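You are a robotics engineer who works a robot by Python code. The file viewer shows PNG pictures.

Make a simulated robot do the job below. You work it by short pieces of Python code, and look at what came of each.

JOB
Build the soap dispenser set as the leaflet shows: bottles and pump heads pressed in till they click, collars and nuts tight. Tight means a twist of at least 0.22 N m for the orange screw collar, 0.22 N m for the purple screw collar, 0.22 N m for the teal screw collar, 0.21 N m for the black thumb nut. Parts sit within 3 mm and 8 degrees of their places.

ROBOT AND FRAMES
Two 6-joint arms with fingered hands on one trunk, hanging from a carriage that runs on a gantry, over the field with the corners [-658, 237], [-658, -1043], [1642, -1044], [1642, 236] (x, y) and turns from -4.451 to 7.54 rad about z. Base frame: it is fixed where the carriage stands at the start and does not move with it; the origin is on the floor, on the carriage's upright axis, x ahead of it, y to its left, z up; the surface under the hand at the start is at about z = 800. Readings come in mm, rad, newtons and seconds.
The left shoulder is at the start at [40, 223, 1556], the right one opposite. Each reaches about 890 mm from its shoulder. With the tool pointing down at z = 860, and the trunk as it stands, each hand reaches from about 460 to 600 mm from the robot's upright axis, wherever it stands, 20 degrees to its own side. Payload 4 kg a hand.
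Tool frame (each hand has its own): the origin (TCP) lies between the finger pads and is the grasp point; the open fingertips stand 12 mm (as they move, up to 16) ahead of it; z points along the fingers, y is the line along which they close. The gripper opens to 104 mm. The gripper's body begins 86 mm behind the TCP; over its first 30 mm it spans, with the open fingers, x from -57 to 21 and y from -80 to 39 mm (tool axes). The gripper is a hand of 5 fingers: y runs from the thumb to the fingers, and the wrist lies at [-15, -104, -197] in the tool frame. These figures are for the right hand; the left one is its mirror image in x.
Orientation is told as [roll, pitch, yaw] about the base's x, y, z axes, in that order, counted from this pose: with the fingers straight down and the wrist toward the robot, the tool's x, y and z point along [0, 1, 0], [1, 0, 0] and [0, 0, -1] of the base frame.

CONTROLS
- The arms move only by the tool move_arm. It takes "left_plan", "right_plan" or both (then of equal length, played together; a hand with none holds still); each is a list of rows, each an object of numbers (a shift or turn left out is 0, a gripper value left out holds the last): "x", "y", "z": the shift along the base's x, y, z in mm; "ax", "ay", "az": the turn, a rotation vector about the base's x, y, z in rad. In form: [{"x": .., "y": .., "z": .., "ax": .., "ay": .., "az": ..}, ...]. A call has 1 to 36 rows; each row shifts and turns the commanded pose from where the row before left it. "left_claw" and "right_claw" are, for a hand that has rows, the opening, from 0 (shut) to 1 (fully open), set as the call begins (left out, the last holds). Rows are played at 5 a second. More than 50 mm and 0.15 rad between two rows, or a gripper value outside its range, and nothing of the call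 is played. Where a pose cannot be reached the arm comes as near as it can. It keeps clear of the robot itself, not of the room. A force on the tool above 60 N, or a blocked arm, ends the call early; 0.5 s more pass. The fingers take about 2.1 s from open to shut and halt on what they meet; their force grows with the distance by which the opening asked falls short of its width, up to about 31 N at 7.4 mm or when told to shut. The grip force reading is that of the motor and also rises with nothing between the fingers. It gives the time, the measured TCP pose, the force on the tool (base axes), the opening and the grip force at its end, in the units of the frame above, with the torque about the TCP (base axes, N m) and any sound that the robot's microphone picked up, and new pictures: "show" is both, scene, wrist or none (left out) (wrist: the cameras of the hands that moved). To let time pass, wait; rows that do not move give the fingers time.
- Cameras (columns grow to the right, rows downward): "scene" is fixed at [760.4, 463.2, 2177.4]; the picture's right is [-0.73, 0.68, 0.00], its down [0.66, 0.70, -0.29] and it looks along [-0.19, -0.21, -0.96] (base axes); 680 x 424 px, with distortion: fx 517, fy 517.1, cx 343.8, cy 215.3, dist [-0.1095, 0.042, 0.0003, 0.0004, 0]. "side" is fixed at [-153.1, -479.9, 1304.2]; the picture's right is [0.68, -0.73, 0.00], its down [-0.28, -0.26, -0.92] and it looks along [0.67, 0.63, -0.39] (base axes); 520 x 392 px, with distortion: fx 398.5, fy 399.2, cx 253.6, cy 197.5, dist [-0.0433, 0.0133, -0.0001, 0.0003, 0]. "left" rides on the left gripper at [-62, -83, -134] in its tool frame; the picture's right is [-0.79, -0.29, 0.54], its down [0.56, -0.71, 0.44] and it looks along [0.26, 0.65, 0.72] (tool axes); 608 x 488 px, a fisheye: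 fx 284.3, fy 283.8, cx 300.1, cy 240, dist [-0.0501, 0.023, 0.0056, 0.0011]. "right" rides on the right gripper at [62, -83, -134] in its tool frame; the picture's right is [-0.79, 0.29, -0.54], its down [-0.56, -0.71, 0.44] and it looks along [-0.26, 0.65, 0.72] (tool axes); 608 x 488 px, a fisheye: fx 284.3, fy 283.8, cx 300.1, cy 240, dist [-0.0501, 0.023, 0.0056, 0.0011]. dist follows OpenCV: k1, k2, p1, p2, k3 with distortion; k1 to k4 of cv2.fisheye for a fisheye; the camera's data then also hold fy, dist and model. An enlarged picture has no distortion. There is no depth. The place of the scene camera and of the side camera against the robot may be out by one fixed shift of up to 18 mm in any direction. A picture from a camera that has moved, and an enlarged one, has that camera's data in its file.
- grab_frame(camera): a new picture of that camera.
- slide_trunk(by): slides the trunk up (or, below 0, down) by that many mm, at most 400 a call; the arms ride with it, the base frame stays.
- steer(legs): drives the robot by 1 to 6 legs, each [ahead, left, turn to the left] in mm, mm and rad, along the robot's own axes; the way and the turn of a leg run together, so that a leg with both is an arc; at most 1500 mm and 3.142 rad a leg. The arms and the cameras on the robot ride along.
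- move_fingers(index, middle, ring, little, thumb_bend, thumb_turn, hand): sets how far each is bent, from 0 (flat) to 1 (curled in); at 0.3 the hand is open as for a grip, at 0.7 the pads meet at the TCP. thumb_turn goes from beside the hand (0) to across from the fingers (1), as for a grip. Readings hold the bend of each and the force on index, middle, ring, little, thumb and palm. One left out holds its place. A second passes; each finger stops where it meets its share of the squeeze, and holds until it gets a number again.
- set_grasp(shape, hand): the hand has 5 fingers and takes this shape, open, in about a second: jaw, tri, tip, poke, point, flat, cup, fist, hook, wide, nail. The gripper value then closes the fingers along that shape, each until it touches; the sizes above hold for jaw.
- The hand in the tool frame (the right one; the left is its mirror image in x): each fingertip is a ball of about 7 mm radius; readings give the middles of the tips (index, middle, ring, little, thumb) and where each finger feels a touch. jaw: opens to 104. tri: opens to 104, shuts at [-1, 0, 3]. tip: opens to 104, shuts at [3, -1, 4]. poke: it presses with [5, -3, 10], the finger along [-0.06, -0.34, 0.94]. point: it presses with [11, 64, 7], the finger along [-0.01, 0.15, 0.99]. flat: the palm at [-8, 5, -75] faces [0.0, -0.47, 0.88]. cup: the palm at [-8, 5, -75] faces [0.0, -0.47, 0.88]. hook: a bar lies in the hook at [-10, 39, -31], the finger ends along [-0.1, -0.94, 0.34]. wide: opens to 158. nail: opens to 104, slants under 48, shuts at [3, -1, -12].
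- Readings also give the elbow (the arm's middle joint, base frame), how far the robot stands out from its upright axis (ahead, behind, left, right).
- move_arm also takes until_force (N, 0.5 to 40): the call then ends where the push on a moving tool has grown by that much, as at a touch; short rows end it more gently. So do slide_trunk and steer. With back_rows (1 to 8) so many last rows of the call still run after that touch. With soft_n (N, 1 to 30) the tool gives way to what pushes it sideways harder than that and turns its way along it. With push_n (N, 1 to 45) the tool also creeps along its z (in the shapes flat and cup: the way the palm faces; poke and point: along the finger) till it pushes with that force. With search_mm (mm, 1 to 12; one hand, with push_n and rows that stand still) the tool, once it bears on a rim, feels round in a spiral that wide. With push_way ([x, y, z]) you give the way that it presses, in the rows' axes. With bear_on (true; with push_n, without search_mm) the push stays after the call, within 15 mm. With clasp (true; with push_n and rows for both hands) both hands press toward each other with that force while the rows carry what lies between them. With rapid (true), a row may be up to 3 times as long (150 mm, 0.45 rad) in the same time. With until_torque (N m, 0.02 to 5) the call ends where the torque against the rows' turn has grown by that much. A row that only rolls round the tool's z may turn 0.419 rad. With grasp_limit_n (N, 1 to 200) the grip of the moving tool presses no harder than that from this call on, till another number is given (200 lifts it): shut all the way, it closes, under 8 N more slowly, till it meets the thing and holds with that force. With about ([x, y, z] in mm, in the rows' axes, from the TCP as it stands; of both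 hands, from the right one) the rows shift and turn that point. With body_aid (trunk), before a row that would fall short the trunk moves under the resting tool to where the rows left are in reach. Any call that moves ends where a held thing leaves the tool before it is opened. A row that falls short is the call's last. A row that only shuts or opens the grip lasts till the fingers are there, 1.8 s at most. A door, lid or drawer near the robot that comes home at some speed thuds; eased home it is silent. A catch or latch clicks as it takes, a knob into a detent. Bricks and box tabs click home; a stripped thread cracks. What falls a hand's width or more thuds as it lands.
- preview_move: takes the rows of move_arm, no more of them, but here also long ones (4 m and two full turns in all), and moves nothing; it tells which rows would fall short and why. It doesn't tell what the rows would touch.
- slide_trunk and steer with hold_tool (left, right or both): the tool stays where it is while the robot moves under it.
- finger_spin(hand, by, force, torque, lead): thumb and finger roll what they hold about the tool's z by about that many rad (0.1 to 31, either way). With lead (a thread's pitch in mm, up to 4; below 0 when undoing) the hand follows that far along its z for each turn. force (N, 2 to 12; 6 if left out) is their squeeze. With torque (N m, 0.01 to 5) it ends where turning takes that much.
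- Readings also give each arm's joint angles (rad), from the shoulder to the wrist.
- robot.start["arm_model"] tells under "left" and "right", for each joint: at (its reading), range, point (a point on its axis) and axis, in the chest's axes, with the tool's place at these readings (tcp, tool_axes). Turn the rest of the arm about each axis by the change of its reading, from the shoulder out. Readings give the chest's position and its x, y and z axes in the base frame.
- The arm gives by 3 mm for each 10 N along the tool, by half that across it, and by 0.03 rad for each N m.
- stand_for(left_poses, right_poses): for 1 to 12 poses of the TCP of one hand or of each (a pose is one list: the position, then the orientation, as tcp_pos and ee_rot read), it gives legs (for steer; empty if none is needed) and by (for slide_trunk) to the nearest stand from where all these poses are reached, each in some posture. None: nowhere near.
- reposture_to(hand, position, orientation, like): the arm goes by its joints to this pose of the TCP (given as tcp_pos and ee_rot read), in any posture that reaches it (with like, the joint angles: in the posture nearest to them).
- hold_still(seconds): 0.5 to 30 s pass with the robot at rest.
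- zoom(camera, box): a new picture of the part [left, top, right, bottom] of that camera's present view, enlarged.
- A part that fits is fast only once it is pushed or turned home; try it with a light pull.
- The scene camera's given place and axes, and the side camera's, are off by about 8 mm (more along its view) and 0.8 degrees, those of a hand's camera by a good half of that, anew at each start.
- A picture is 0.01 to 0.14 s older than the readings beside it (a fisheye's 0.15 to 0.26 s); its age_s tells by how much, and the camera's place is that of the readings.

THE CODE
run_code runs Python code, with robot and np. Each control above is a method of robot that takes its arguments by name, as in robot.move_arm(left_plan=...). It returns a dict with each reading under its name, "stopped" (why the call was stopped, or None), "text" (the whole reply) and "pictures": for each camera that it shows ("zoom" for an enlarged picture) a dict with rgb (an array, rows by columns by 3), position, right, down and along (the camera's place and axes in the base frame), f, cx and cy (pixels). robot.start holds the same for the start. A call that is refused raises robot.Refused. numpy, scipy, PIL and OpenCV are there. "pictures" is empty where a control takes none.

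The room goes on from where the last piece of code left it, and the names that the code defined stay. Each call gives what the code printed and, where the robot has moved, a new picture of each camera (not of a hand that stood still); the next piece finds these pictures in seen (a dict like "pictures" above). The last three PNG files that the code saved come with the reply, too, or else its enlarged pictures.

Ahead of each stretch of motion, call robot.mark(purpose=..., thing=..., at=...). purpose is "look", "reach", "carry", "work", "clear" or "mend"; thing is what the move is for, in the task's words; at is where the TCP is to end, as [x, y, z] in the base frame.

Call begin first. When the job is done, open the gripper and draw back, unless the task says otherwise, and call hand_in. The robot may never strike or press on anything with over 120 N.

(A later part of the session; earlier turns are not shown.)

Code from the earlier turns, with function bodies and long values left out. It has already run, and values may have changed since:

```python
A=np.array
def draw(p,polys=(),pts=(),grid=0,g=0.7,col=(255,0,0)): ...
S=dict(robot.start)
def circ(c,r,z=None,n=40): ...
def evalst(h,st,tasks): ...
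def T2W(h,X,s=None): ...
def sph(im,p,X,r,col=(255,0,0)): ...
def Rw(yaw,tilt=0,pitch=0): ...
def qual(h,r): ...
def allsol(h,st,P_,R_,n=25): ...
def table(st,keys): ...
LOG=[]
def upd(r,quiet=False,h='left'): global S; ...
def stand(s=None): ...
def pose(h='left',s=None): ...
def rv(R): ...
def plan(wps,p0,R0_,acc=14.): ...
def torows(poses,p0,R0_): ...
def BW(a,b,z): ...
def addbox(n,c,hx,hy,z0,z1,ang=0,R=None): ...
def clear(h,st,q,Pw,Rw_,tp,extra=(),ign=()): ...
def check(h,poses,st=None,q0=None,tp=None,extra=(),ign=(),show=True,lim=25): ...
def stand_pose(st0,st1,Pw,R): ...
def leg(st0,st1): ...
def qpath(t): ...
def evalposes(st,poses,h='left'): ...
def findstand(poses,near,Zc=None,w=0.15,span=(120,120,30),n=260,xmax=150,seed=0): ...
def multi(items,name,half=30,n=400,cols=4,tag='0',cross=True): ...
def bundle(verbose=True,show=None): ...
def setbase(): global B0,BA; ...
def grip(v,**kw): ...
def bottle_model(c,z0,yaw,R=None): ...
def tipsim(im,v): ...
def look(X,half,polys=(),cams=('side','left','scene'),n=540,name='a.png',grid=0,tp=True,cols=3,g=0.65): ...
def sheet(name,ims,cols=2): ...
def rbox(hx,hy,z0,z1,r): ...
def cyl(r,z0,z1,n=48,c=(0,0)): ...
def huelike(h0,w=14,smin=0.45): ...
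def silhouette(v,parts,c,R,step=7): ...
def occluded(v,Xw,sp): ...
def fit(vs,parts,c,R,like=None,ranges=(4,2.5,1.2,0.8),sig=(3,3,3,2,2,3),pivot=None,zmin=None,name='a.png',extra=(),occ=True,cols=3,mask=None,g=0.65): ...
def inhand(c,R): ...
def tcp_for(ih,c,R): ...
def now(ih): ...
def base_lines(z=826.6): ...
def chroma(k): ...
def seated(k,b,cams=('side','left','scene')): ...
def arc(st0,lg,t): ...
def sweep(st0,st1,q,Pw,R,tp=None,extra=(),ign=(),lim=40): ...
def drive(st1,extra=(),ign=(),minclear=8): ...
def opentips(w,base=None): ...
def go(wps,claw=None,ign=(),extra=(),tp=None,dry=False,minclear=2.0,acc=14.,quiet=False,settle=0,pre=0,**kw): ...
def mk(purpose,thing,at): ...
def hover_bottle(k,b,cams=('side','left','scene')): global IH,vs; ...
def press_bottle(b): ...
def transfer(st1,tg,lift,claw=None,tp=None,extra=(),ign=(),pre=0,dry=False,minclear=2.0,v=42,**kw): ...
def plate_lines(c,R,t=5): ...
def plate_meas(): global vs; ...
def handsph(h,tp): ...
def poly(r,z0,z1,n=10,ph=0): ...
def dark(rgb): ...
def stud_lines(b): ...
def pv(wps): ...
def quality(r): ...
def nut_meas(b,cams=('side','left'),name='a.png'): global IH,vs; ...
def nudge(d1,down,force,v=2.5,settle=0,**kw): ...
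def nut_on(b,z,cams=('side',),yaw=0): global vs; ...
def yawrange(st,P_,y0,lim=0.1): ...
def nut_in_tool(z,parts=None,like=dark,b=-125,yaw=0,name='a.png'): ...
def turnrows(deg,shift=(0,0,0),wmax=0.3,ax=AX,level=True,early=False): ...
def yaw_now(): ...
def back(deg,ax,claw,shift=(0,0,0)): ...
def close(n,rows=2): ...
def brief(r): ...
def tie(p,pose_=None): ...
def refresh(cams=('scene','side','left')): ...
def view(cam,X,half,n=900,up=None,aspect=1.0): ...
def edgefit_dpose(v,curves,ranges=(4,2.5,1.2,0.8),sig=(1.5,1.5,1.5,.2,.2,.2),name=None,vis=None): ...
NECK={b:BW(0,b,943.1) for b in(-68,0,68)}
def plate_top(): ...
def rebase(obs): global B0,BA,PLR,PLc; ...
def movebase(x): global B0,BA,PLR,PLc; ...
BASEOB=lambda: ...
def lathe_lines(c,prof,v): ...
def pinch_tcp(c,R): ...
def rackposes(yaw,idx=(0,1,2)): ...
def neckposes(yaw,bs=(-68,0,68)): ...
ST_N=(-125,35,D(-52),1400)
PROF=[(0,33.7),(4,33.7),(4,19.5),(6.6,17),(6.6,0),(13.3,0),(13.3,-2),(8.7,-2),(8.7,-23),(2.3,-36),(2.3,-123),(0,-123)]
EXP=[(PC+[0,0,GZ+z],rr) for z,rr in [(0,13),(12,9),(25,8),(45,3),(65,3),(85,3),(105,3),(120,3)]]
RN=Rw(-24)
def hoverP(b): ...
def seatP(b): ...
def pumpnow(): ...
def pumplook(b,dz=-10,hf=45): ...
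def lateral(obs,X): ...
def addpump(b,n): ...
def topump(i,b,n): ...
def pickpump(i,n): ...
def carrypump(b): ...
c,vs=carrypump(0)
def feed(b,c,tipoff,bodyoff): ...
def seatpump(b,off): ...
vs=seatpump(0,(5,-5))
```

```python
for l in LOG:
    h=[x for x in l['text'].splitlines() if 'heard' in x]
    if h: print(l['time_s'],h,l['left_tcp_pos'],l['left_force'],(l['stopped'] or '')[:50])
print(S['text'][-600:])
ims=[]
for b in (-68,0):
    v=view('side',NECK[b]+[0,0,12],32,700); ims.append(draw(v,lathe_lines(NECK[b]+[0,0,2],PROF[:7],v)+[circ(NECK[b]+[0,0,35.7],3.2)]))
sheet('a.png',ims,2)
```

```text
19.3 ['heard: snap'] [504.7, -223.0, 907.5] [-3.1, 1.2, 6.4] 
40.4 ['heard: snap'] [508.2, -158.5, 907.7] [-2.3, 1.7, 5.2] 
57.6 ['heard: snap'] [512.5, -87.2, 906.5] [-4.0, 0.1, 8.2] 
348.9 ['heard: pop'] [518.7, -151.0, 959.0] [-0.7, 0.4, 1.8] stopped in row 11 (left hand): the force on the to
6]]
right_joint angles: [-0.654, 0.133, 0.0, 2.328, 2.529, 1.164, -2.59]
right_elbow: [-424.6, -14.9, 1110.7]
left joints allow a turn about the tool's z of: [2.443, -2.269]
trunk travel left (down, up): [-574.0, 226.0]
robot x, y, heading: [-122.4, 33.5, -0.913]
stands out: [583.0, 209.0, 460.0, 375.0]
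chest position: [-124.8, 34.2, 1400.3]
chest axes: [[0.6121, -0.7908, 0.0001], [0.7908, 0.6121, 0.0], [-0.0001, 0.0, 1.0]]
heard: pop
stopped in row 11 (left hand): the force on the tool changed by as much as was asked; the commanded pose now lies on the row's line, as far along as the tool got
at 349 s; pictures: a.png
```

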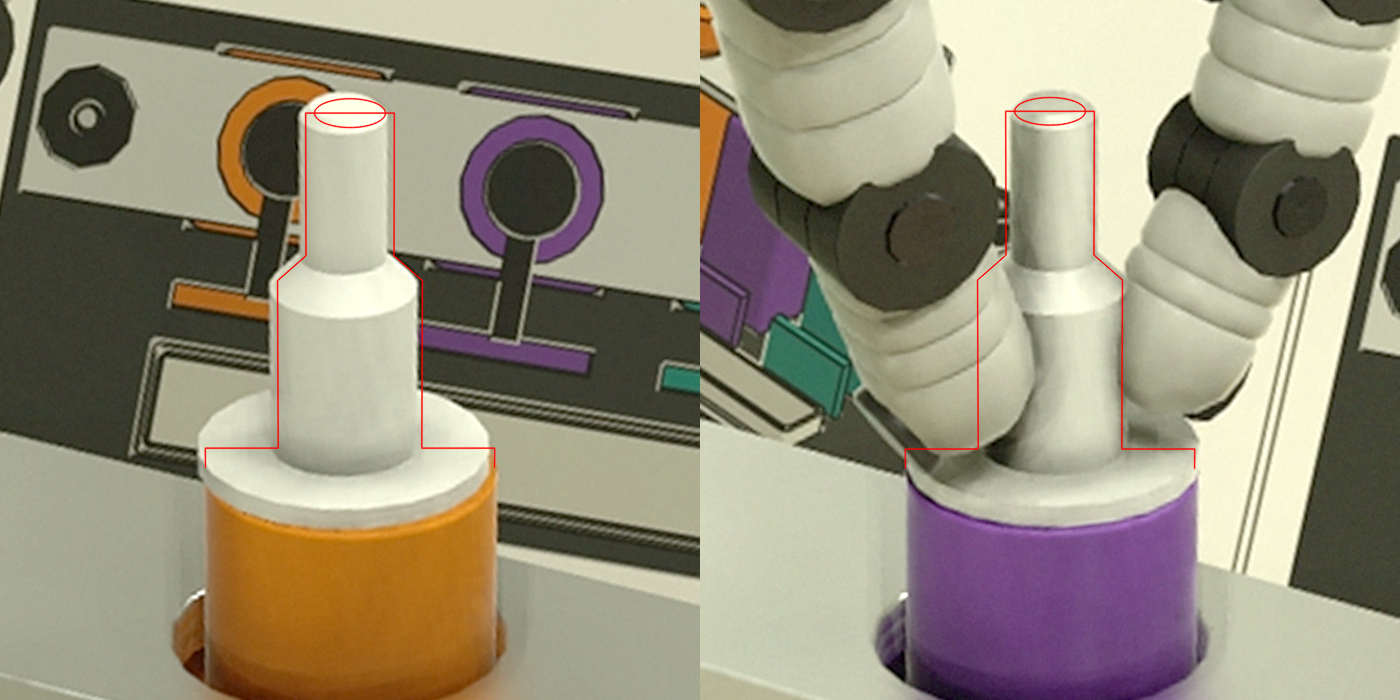

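```python
G3=topump(2,0,'pumpP')
```

```text
left 11 rows; unreachable [] margins [1.37 0.63 0.76 2.47 0.57 2.5 ] min|q6| 1.07 max dq 0.13 near: {'purpleN': (16.3, 'hand27', 0)}
left 11 rows; unreachable [] margins [1.37 0.63 0.76 2.47 0.57 2.5 ] min|q6| 1.07 max dq 0.13 near: {'purpleN': (16.3, 'hand27', 0), 'pumpP': (3.1, 'hand27', 0)}
sweep [25.15 17.07  0.69] near: {'pu3': (29.8, 'l:hand27', 1.0)}
left 11 rows; unreachable [] margins [1.37 0.63 0.76 2.47 0.57 2.5 ] min|q6| 1.07 max dq 0.13 near: {}
t 353.1 stop: None | tcp [722.7, -47.4, 1002.3] rot [ -0.1   0.1 -24.3] F [0.7, -0.2, 0.2] M [0.03, -0.01, -0.03] w 30.5 gf 0.0 [0.1, 0.0, 0.0, 0.0, 0.0, 0.0]
   >> left joints allow a turn about the tool's z of: [0.698, -1.222]
   off target [-1.34  0.66  0.5 ] [-0.06  0.15 -0.03]
sweep [25.1  17.16  0.69] near: {'pu3': (29.2, 'l:hand11', 1.0)}
t 355.5 stop: None | tcp [606.9, 517.7, 1001.6] rot [-0.2  0.1 15.8] F [0.4, 0.6, 0.2] M [0.01, -0.02, 0.03] w 30.5 gf 0.1 [0.0, 0.1, 0.0, 0.0, 0.1, 0.0]
   stand [ -94.2   37.3  -12.3 1400.4]
[-7.4   9.22  0.1 ] 15.75633936609764
at 356 s; pictures: scene, right, left, side, a.png
```

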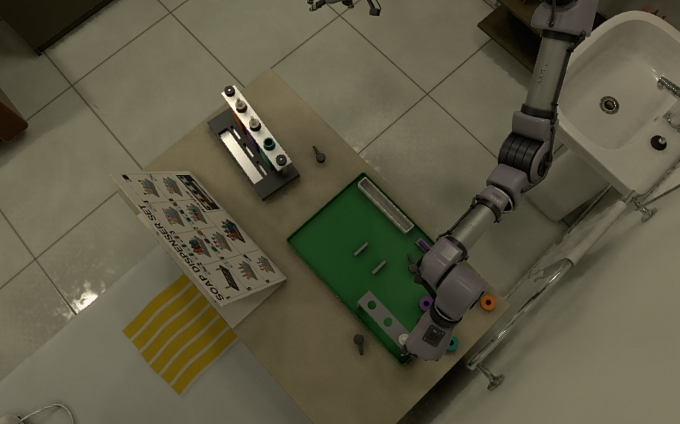

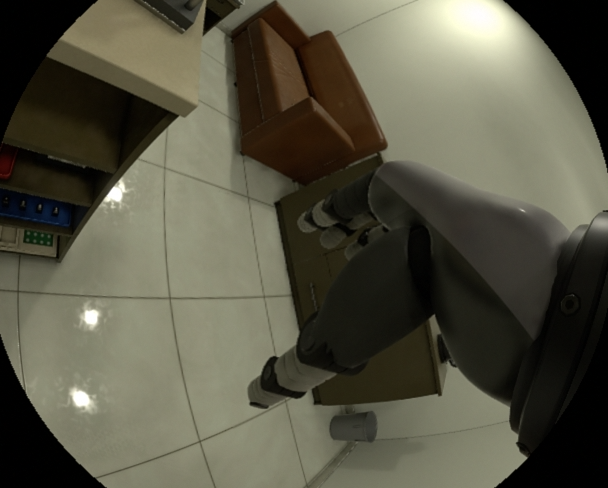

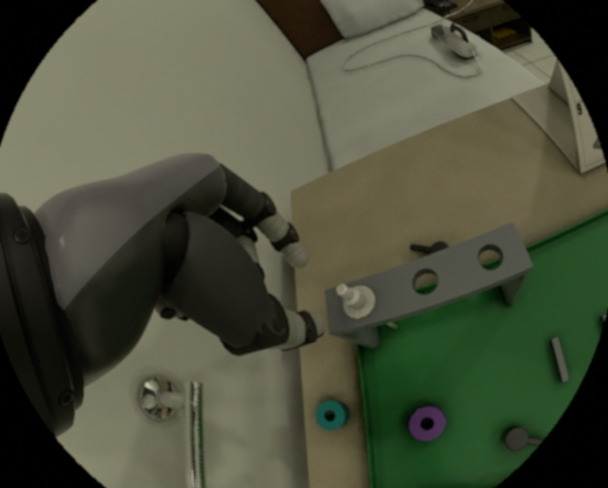

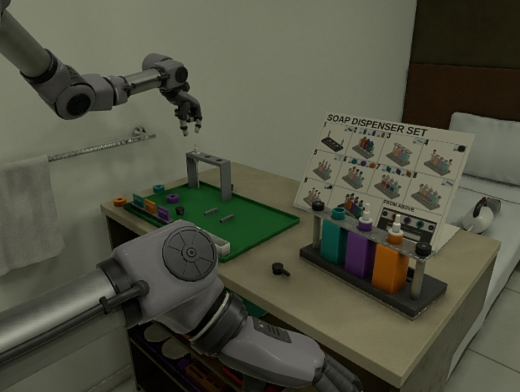

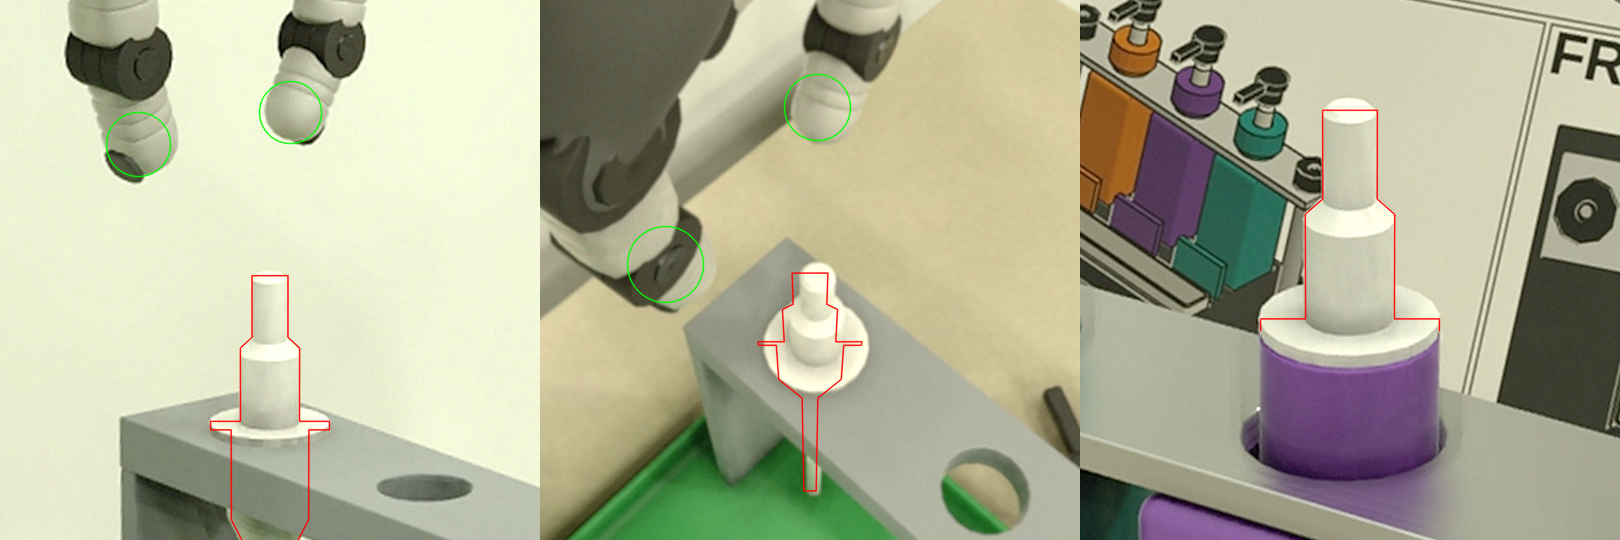

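```python
pickpump(2,'pu3')
```

```text
left 6 rows; unreachable [] margins [1.69 0.95 0.84 2.48 0.96 2.77] min|q6| 0.90 max dq 0.05 near: {}
t 357.1 stop: None | tcp [615.1, 508.9, 946.2] rot [-0.1  0.1 15.3] F [0.0, -0.3, -0.2] M [-0.02, -0.02, -0.01] w 30.5 gf 0.0 [0.0, 0.1, 0.0, 0.0, 0.0, 0.0]
   >> left joints allow a turn about the tool's z of: [0.524, -1.047]
   off target [0.5  0.82 0.7 ] [-0.07  0.04  0.3 ]
t 359.0 yaw 15.3 z 946.2 toolF [-1.01 -0.48 -0.3 ] Mz -0.02 w 7.8 [6.6, 0.0, 0.0, 0.1, 6.9, 0.0] |  []
[[-6.1, 9.1, 3.3], [9.8, -4.1, -53.9], [25.3, -6.9, -62.1], [42.3, -10.1, -66.7], [1.5, -11.5, 3.2]]
at 359 s; pictures: scene, left, side, a.png
```

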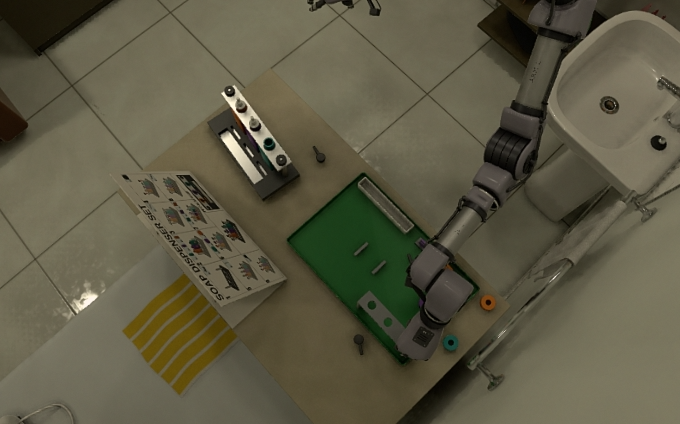

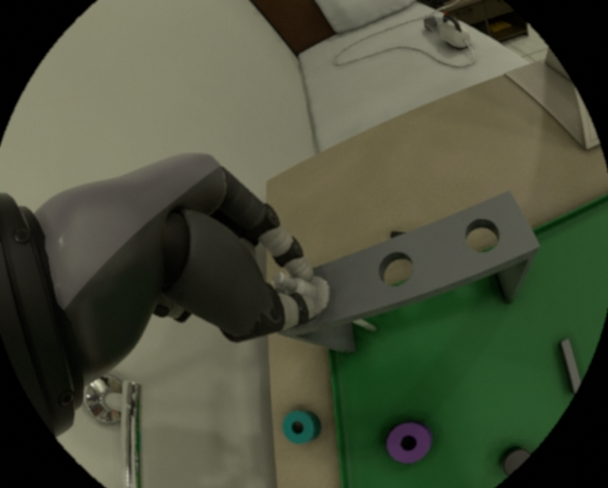

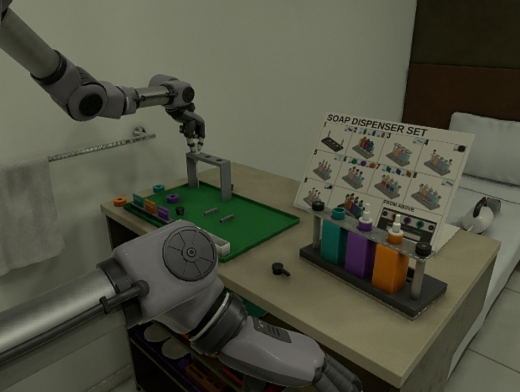

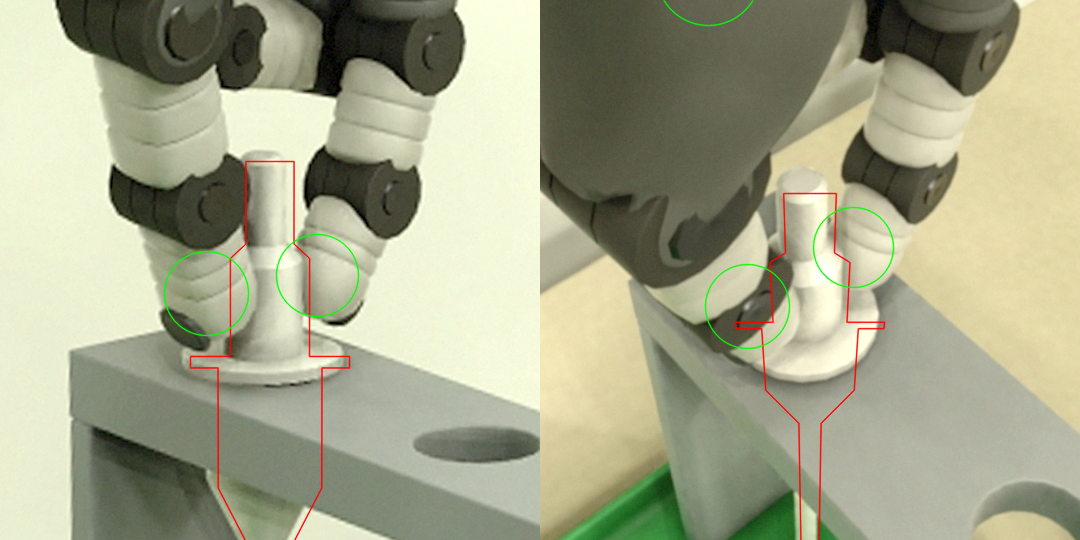

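```python
c,vs=carrypump(68)
```

```text
arm first to [ 481.12  362.24 1095.2 ] [ 0.  0. 16.]
left 14 rows; unreachable [] margins [1.35 0.96 0.47 2.46 0.35 2.37] min|q6| 0.93 max dq 0.19 near: {'table': (16.4, 'held', 0)}
sweep [-25.4  -18.84  -0.69] near: {'postL': (17.5, 'l:held', 0.88), 'plate': (31.8, 'l:held', 1.0), 'nutL': (17.9, 'l:held', 0.88), 'tealN': (14.5, 'l:held', 1.0), 'teal': (38.5, 'l:held', 0.96)}
left 14 rows; unreachable [] margins [1.35 0.96 0.47 2.46 0.35 2.37] min|q6| 0.93 max dq 0.19 near: {'table': (16.4, 'held', 0)}
t 362.2 stop: None | tcp [479.6, 359.9, 1095.5] rot [ 0.1 -0.1 15.4] F [0.1, -0.2, 0.1] M [-0.03, 0.0, 0.01] w 7.4 gf 7.7 [7.2, 0.0, 0.0, 0.0, 7.1, 0.0]
   >> left joints allow a turn about the tool's z of: [1.92, -1.047]
   off target [-1.52 -2.34  0.3 ] [ 0.07 -0.04 -0.36]
sweep [-25.46 -18.75  -0.69] near: {'postL': (17.8, 'l:held', 0.88), 'plate': (32.1, 'l:held', 1.0), 'nutL': (18.2, 'l:held', 0.88), 'tealN': (14.8, 'l:held', 1.0), 'teal': (38.8, 'l:held', 1.0)}
t 364.6 stop: None | tcp [521.5, -93.6, 1096.2] rot [ -0.1   0.1 -25.3] F [-0.3, 0.0, -0.8] M [0.02, 0.04, 0.0] w 7.4 gf 7.5 [7.0, 0.0, 0.0, 0.0, 7.0, 0.0]
   stand [-126.9   34.8  -52.8 1400.6]
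[ -3.42 -10.29   1.4 ] -25.267438765269304 [[-6.1, 9.1, 3.3], [9.9, -2.4, -58.6], [27.0, -5.2, -65.4], [43.1, -6.6, -70.5], [-0.4, -12.3, 3.3]]
tip by kinematics [519.58 -96.02 958.5 ] [ -3.48 -10.25  15.4 ]
at 365 s; pictures: scene, right, left, side, a.png
```

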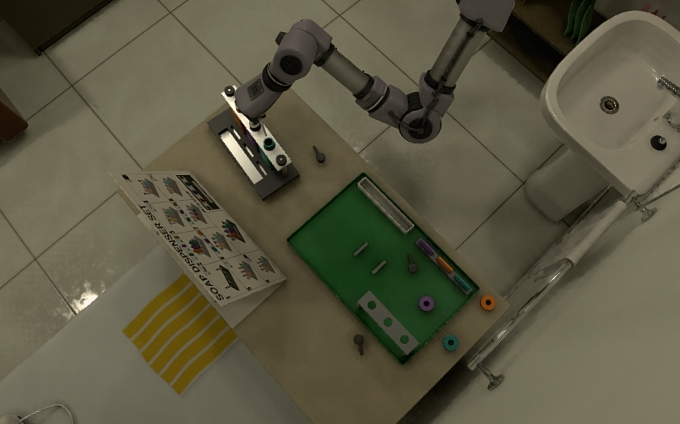

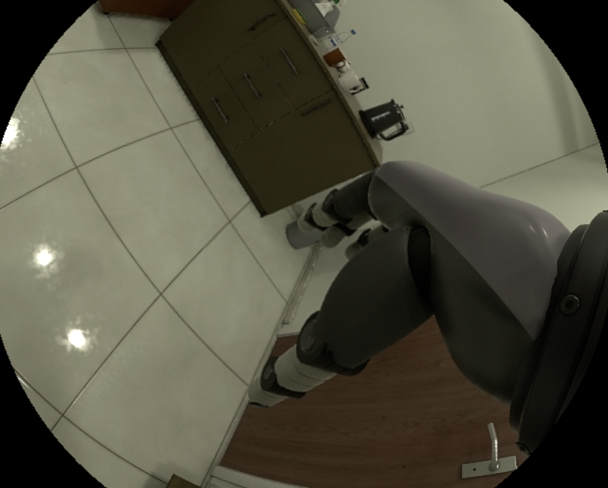

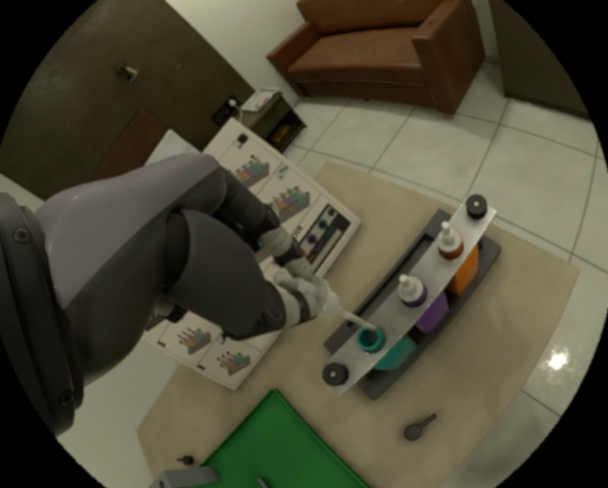

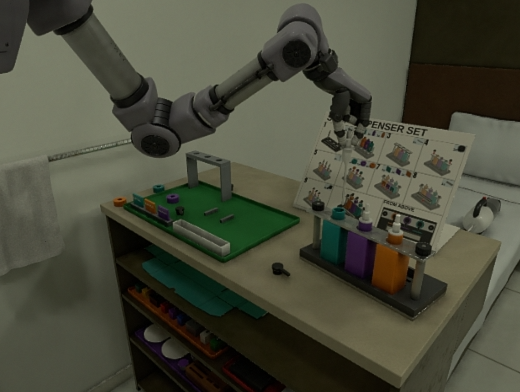

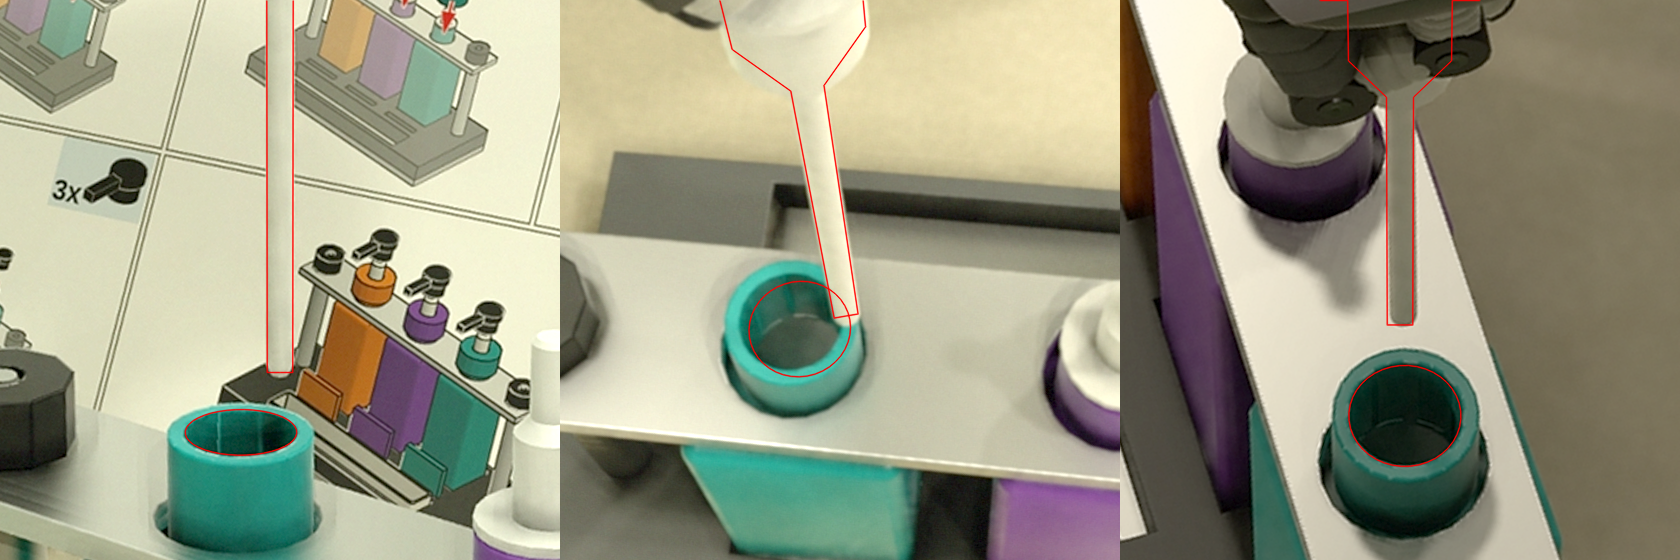

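```python
vs=feed(68,c,(-1,3),(-1,2))
```

```text
tip [ -4.15 -10.43] body [ -3.86 -10.27]
left 10 rows; unreachable [] margins [1.21 0.89 0.47 2.59 0.37 2.34] min|q6| 1.37 max dq 0.04 near: {}
t 367.1 stop: None | tcp [524.6, -83.4, 996.5] rot [ -0.1   0.1 -25.3] F [-0.1, 0.9, 0.0] M [-0.01, -0.01, 0.02] w 8.2 gf 8.3 [7.1, 0.0, 0.1, 0.0, 7.2, 0.0]
   >> left joints allow a turn about the tool's z of: [2.094, -1.571]
   off target [-0.76 -0.07 -1.3 ] [0. 0. 0.]
pump by kinematics [522.68 -85.82 981.8 ] [-0.38 -0.05 38.7 ]
at 367 s; pictures: scene, left, side, a.png
```

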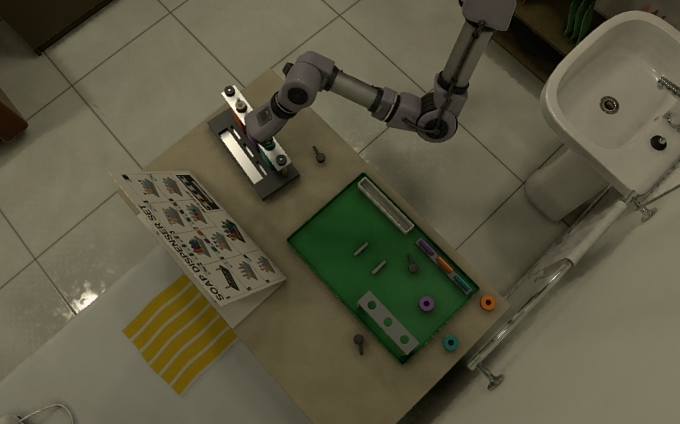

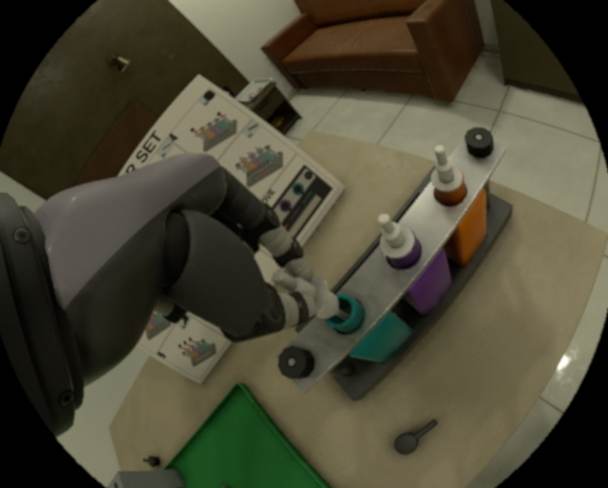

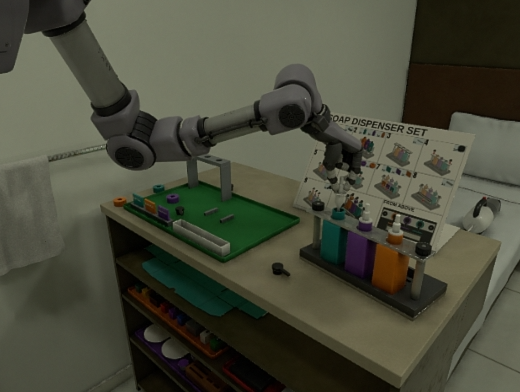

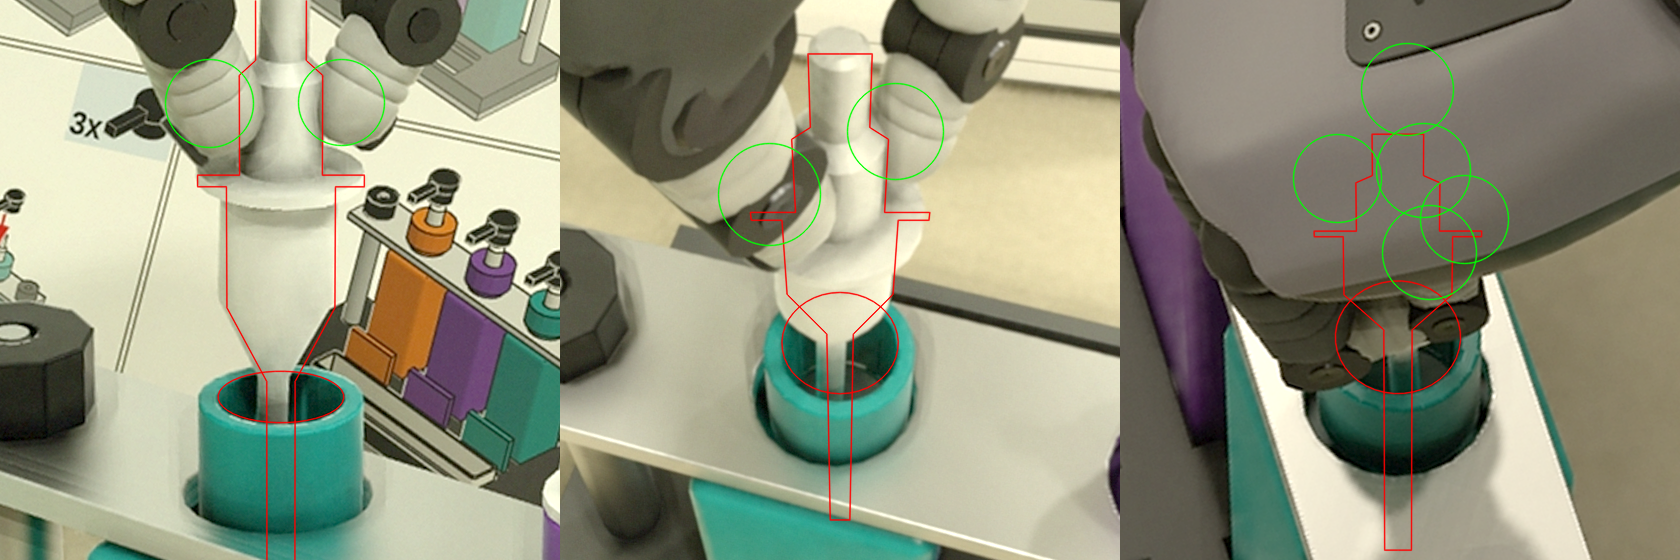

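```python
vs=seatpump(68,(-5,2))
```

```text
[0.07 0.99]
left 11 rows; unreachable [] margins [1.19 0.83 0.64 2.72 0.65 2.39] min|q6| 1.24 max dq 0.01 near: {'tealN': (-0.0, 'hand11', 10), 'plate': (17.3, 'hand11', 10), 'teal': (24.0, 'hand11', 10)}
t 369.9 stop: stopped in row 11 (left hand): the force on the tool changed by as much as was asked; the commanded pose now lies on the row's line, as far along as the tool got | tcp [524.6, -85.2, 958.7] rot [ -0.1  -0.1 -25.3] F [0.3, 0.6, 0.8] M [0.02, 0.0, 0.01] w 7.8 gf 7.9 [7.5, 0.0, 0.0, 0.0, 7.6, 0.0]
   >> left joints allow a turn about the tool's z of: [2.269, -1.745] / heard: pop / stopped in row 11 (left hand): the force on the tool changed by as much as was asked; the commanded pose now lies on the row's line, as far along as the tool got
   off target [ 0.06 -1.01  5.2 ] [-0.05 -0.1  -0.  ]
t 369.9 yaw -25.3 z 958.7 toolF [ 0.67  0.02 -0.8 ] Mz 0.01 w 7.8 [7.5, 0.0, 0.0, 0.0, 7.6, 0.0] | stopped in row 11 (left hand): the force on the tool changed by as muc ['heard: pop']
pump by kinematics [522.69 -87.62 944.  ] [-0.37 -1.85  0.9 ]
at 370 s; pictures: scene, left, side, a.png
```

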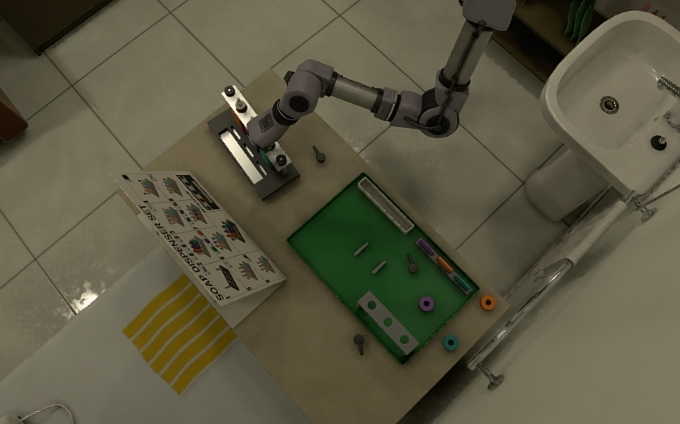

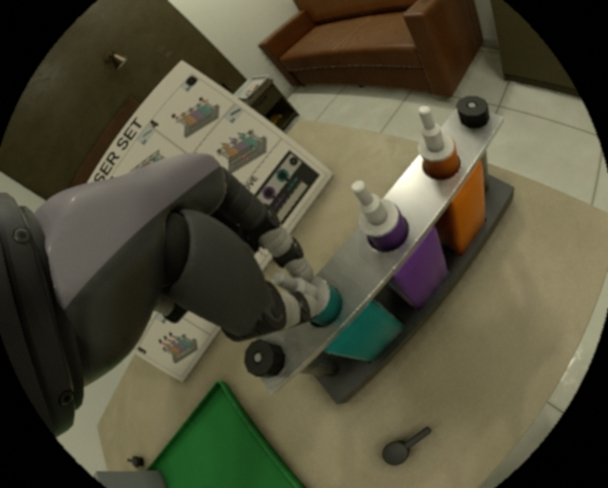

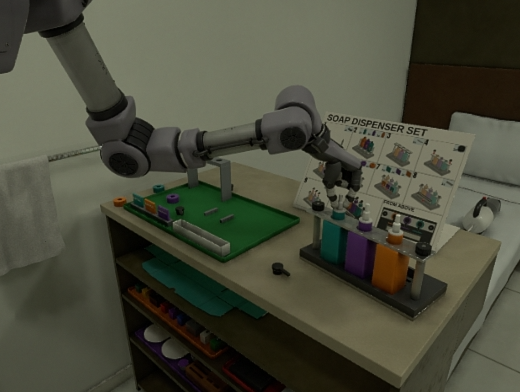

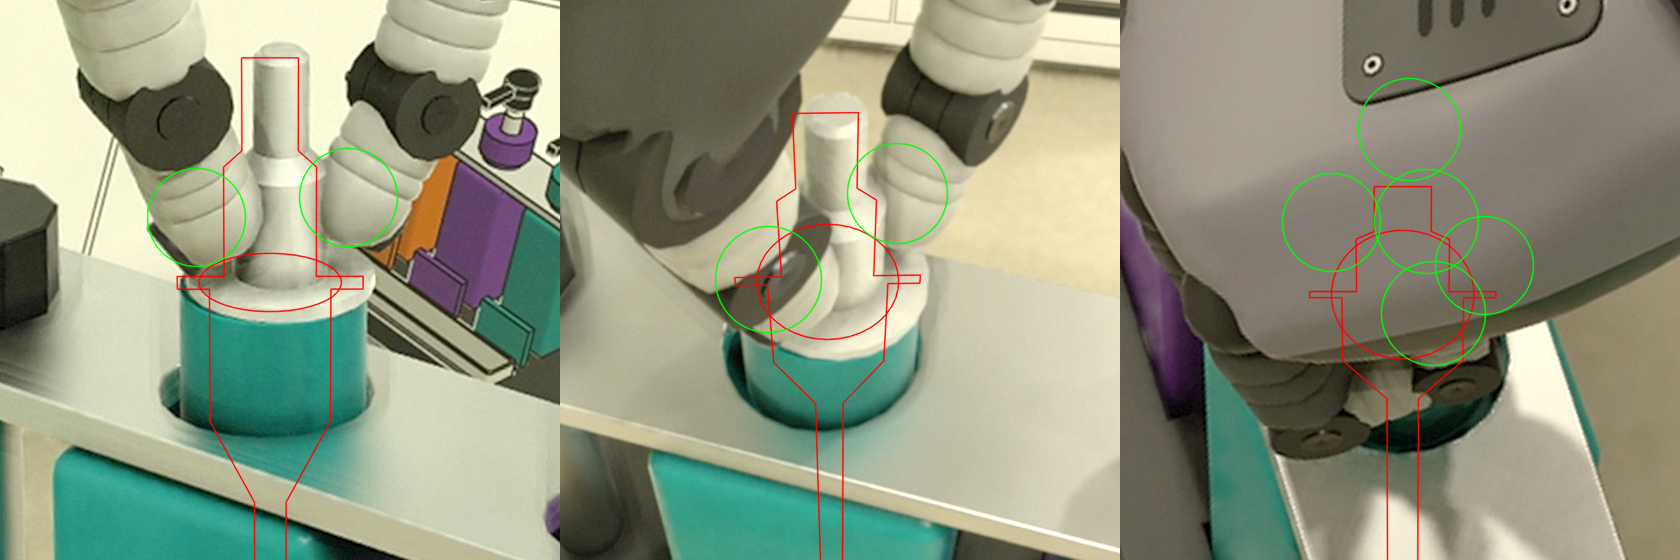

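```python
mk('work','pump',pose()[0]+[0,0,3])
f0=A(S['left_force'])
r=upd(robot.move_arm(left_plan=[dict(z=1.0)]*3+[{}]*3)); brief(r); print(r.get('left_mean force'))
refresh(); vs=pumplook(68,0,40)
```

```text
t 371.2 stop: None | tcp [525.0, -84.3, 961.7] rot [ -0.1   0.1 -25.3] F [0.4, -0.9, 0.5] M [-0.03, -0.01, -0.01] w 7.8 gf 7.9 [7.3, 0.1, 0.0, 0.1, 7.3, 0.0]
   >> left joints allow a turn about the tool's z of: [2.269, -1.745]
t 371.2 yaw -25.3 z 961.7 toolF [-0.64  0.75 -0.5 ] Mz -0.01 w 7.8 [7.3, 0.1, 0.0, 0.1, 7.3, 0.0] |  []
[-0.26, -0.16, 0.23]
pump by kinematics [523.08 -86.72 947.  ] [ 0.02 -0.95  3.9 ]
at 371 s; pictures: scene, side, a.png
```

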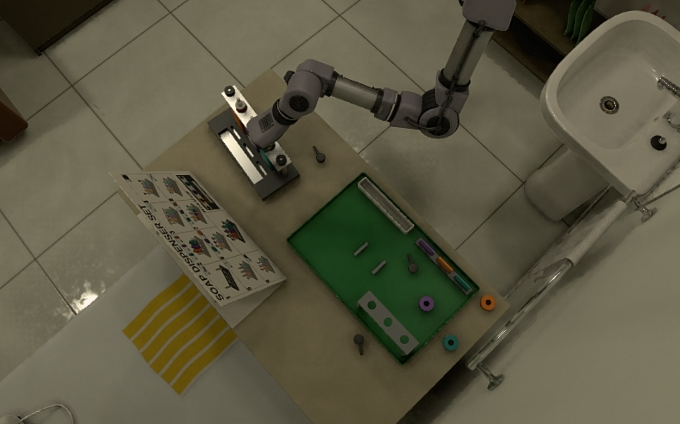

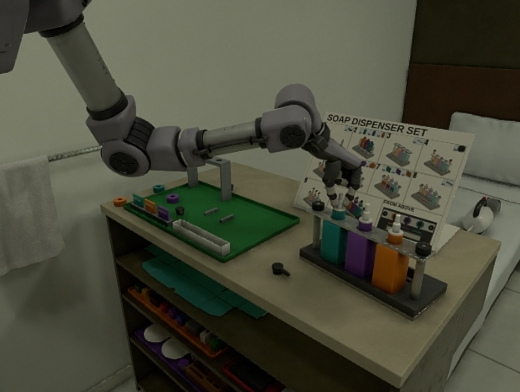

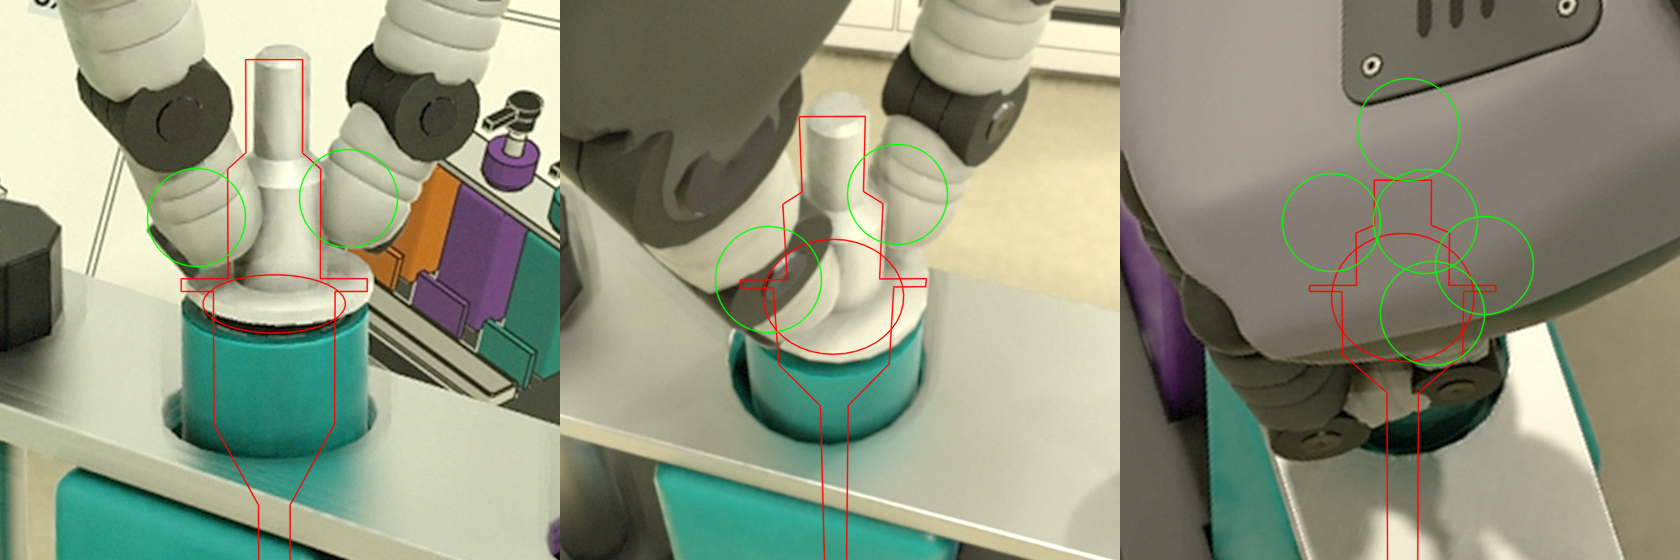

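```python
mk('work','pump',seatP(68))
r=nudge([-0.3,0.9,-1],8,7,v=1.5); brief(r)
refresh(); vs=pumplook(68,0,40)
```

```text
left 7 rows; unreachable [] margins [1.18 0.84 0.72 2.76 0.74 2.41] min|q6| 1.24 max dq 0.01 near: {'tealN': (-1.6, 'hand27', 6), 'plate': (15.7, 'hand27', 6), 'teal': (22.4, 'hand27', 6)}
t 373.2 stop: stopped in row 7 (left hand): the force on the tool changed by as much as was asked; the commanded pose now lies on the row's line, as far along as the tool got | tcp [525.3, -84.2, 958.7] rot [ -0.1  -0.1 -25.3] F [-0.3, 1.2, 2.4] M [0.0, -0.03, -0.01] w 9.1 gf 8.4 [7.1, 0.0, 0.1, 0.1, 7.8, 0.0]
   >> left joints allow a turn about the tool's z of: [2.269, -1.745] / heard: snap / stopped in row 7 (left hand): the force on the tool changed by as much as was asked; the commanded pose now lies on the row's line, as far along as the tool got
   off target [ 0.6 -0.8  6. ] [-0.05 -0.1  -0.  ]
t 373.2 yaw -25.3 z 958.7 toolF [ 0.95 -0.78 -2.4 ] Mz -0.01 w 9.1 [7.1, 0.0, 0.1, 0.1, 7.8, 0.0] | stopped in row 7 (left hand): the force on the tool changed by as much ['heard: snap']
pump by kinematics [523.39 -86.62 944.  ] [ 0.33 -0.85  0.9 ]
at 373 s; pictures: scene, left, side, a.png
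```

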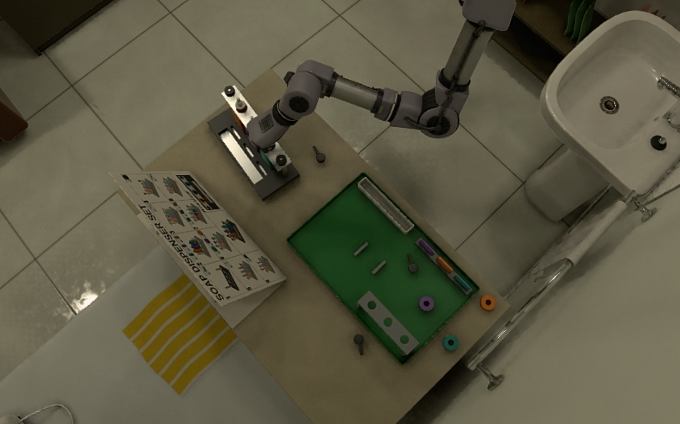

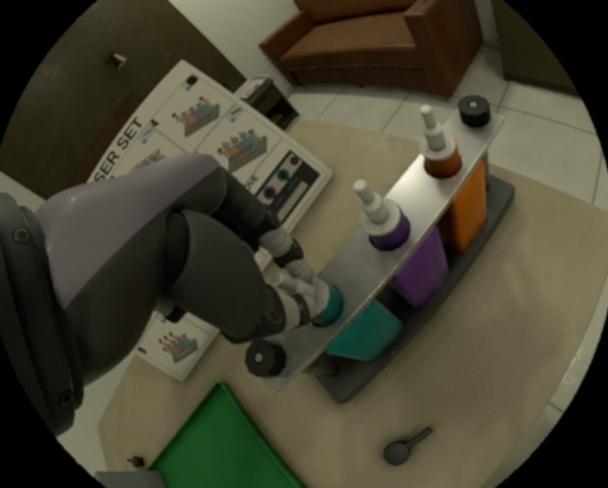

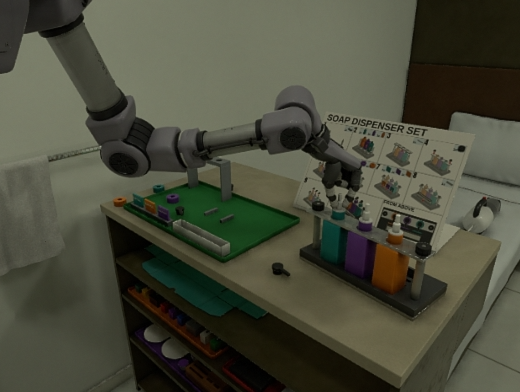

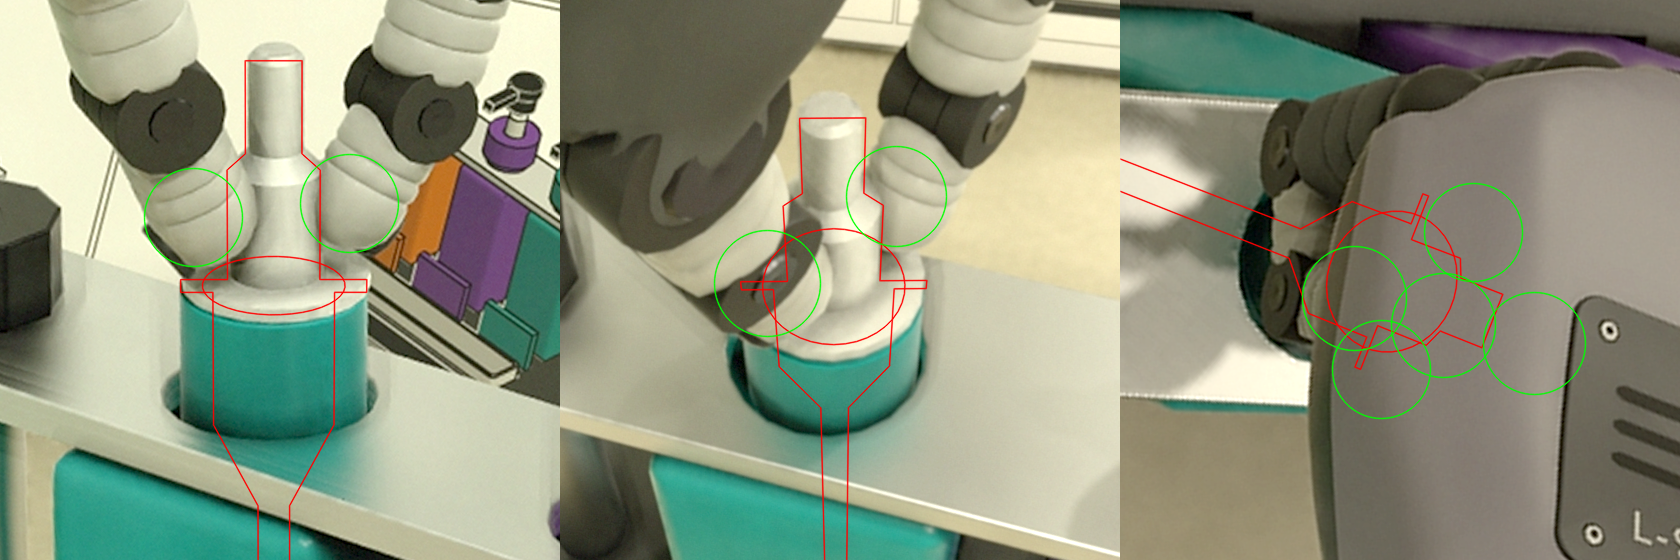

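```python
r=upd(robot.move_arm(left_plan=[dict(z=0.7)]*3+[{}]*3)); brief(r); print(r.get('left_mean force'))
refresh(('side',)); v=view('side',NECK[68]+[0,0,12],32,600); sheet('a.png',[draw(v,lathe_lines(NECK[68]+[0,0,2],PROF[:7],v)+[circ(NECK[68]+[0,0,35.7],3.2)])])
```

```text
t 374.4 stop: None | tcp [524.6, -82.5, 958.7] rot [ -0.1  -0.1 -25.3] F [-0.4, -0.3, 0.7] M [-0.04, 0.01, 0.03] w 9.1 gf 8.1 [7.4, 0.0, 0.0, 0.0, 7.2, 0.0]
   >> left joints allow a turn about the tool's z of: [2.269, -1.745]
t 374.4 yaw -25.3 z 958.7 toolF [-0.44 -0.23 -0.7 ] Mz 0.03 w 9.1 [7.4, 0.0, 0.0, 0.0, 7.2, 0.0] |  []
[-0.26, -0.33, 0.65]
at 374 s; pictures: scene, side, a.png
```

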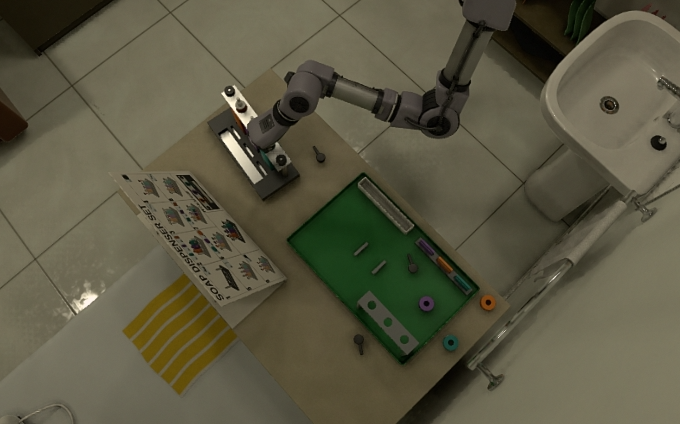

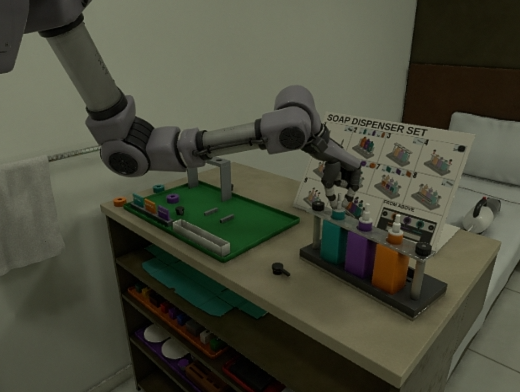

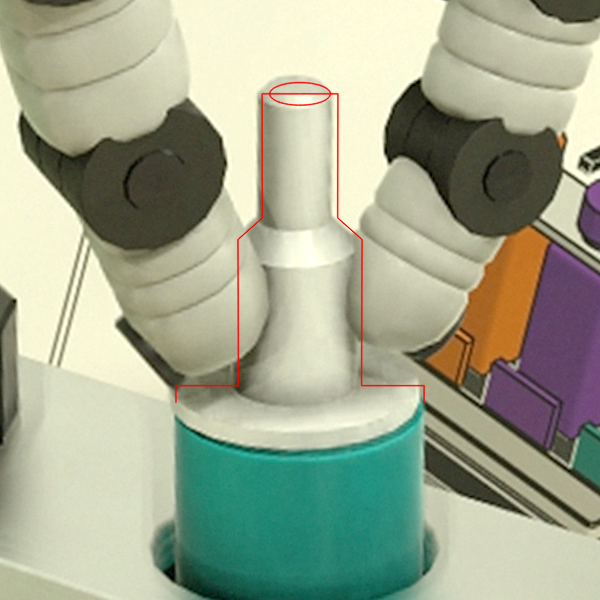

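```python
r=upd(robot.move_arm(left_plan=[dict(z=0.5)]*3+[{}]*3)); brief(r); print(r.get('left_mean force'))
refresh(('side',)); v=view('side',NECK[68]+[0,0,12],32,600); sheet('a.png',[draw(v,lathe_lines(NECK[68]+[0,0,2],PROF[:7],v)+[circ(NECK[68]+[0,0,35.7],3.2)])])
```

```text
t 375.8 stop: None | tcp [524.9, -82.5, 961.1] rot [ -0.1  -0.1 -25.3] F [-0.4, -0.1, 0.2] M [0.0, 0.0, 0.02] w 9.3 gf 8.0 [7.5, 0.1, 0.0, 0.1, 6.8, 0.1]
   >> left joints allow a turn about the tool's z of: [2.269, -1.745]
t 375.8 yaw -25.3 z 961.1 toolF [-0.26 -0.32 -0.2 ] Mz 0.02 w 9.3 [7.5, 0.1, 0.0, 0.1, 6.8, 0.1] |  []
[0.3, -0.18, 0.05]
at 376 s; pictures: scene, side, a.png
```

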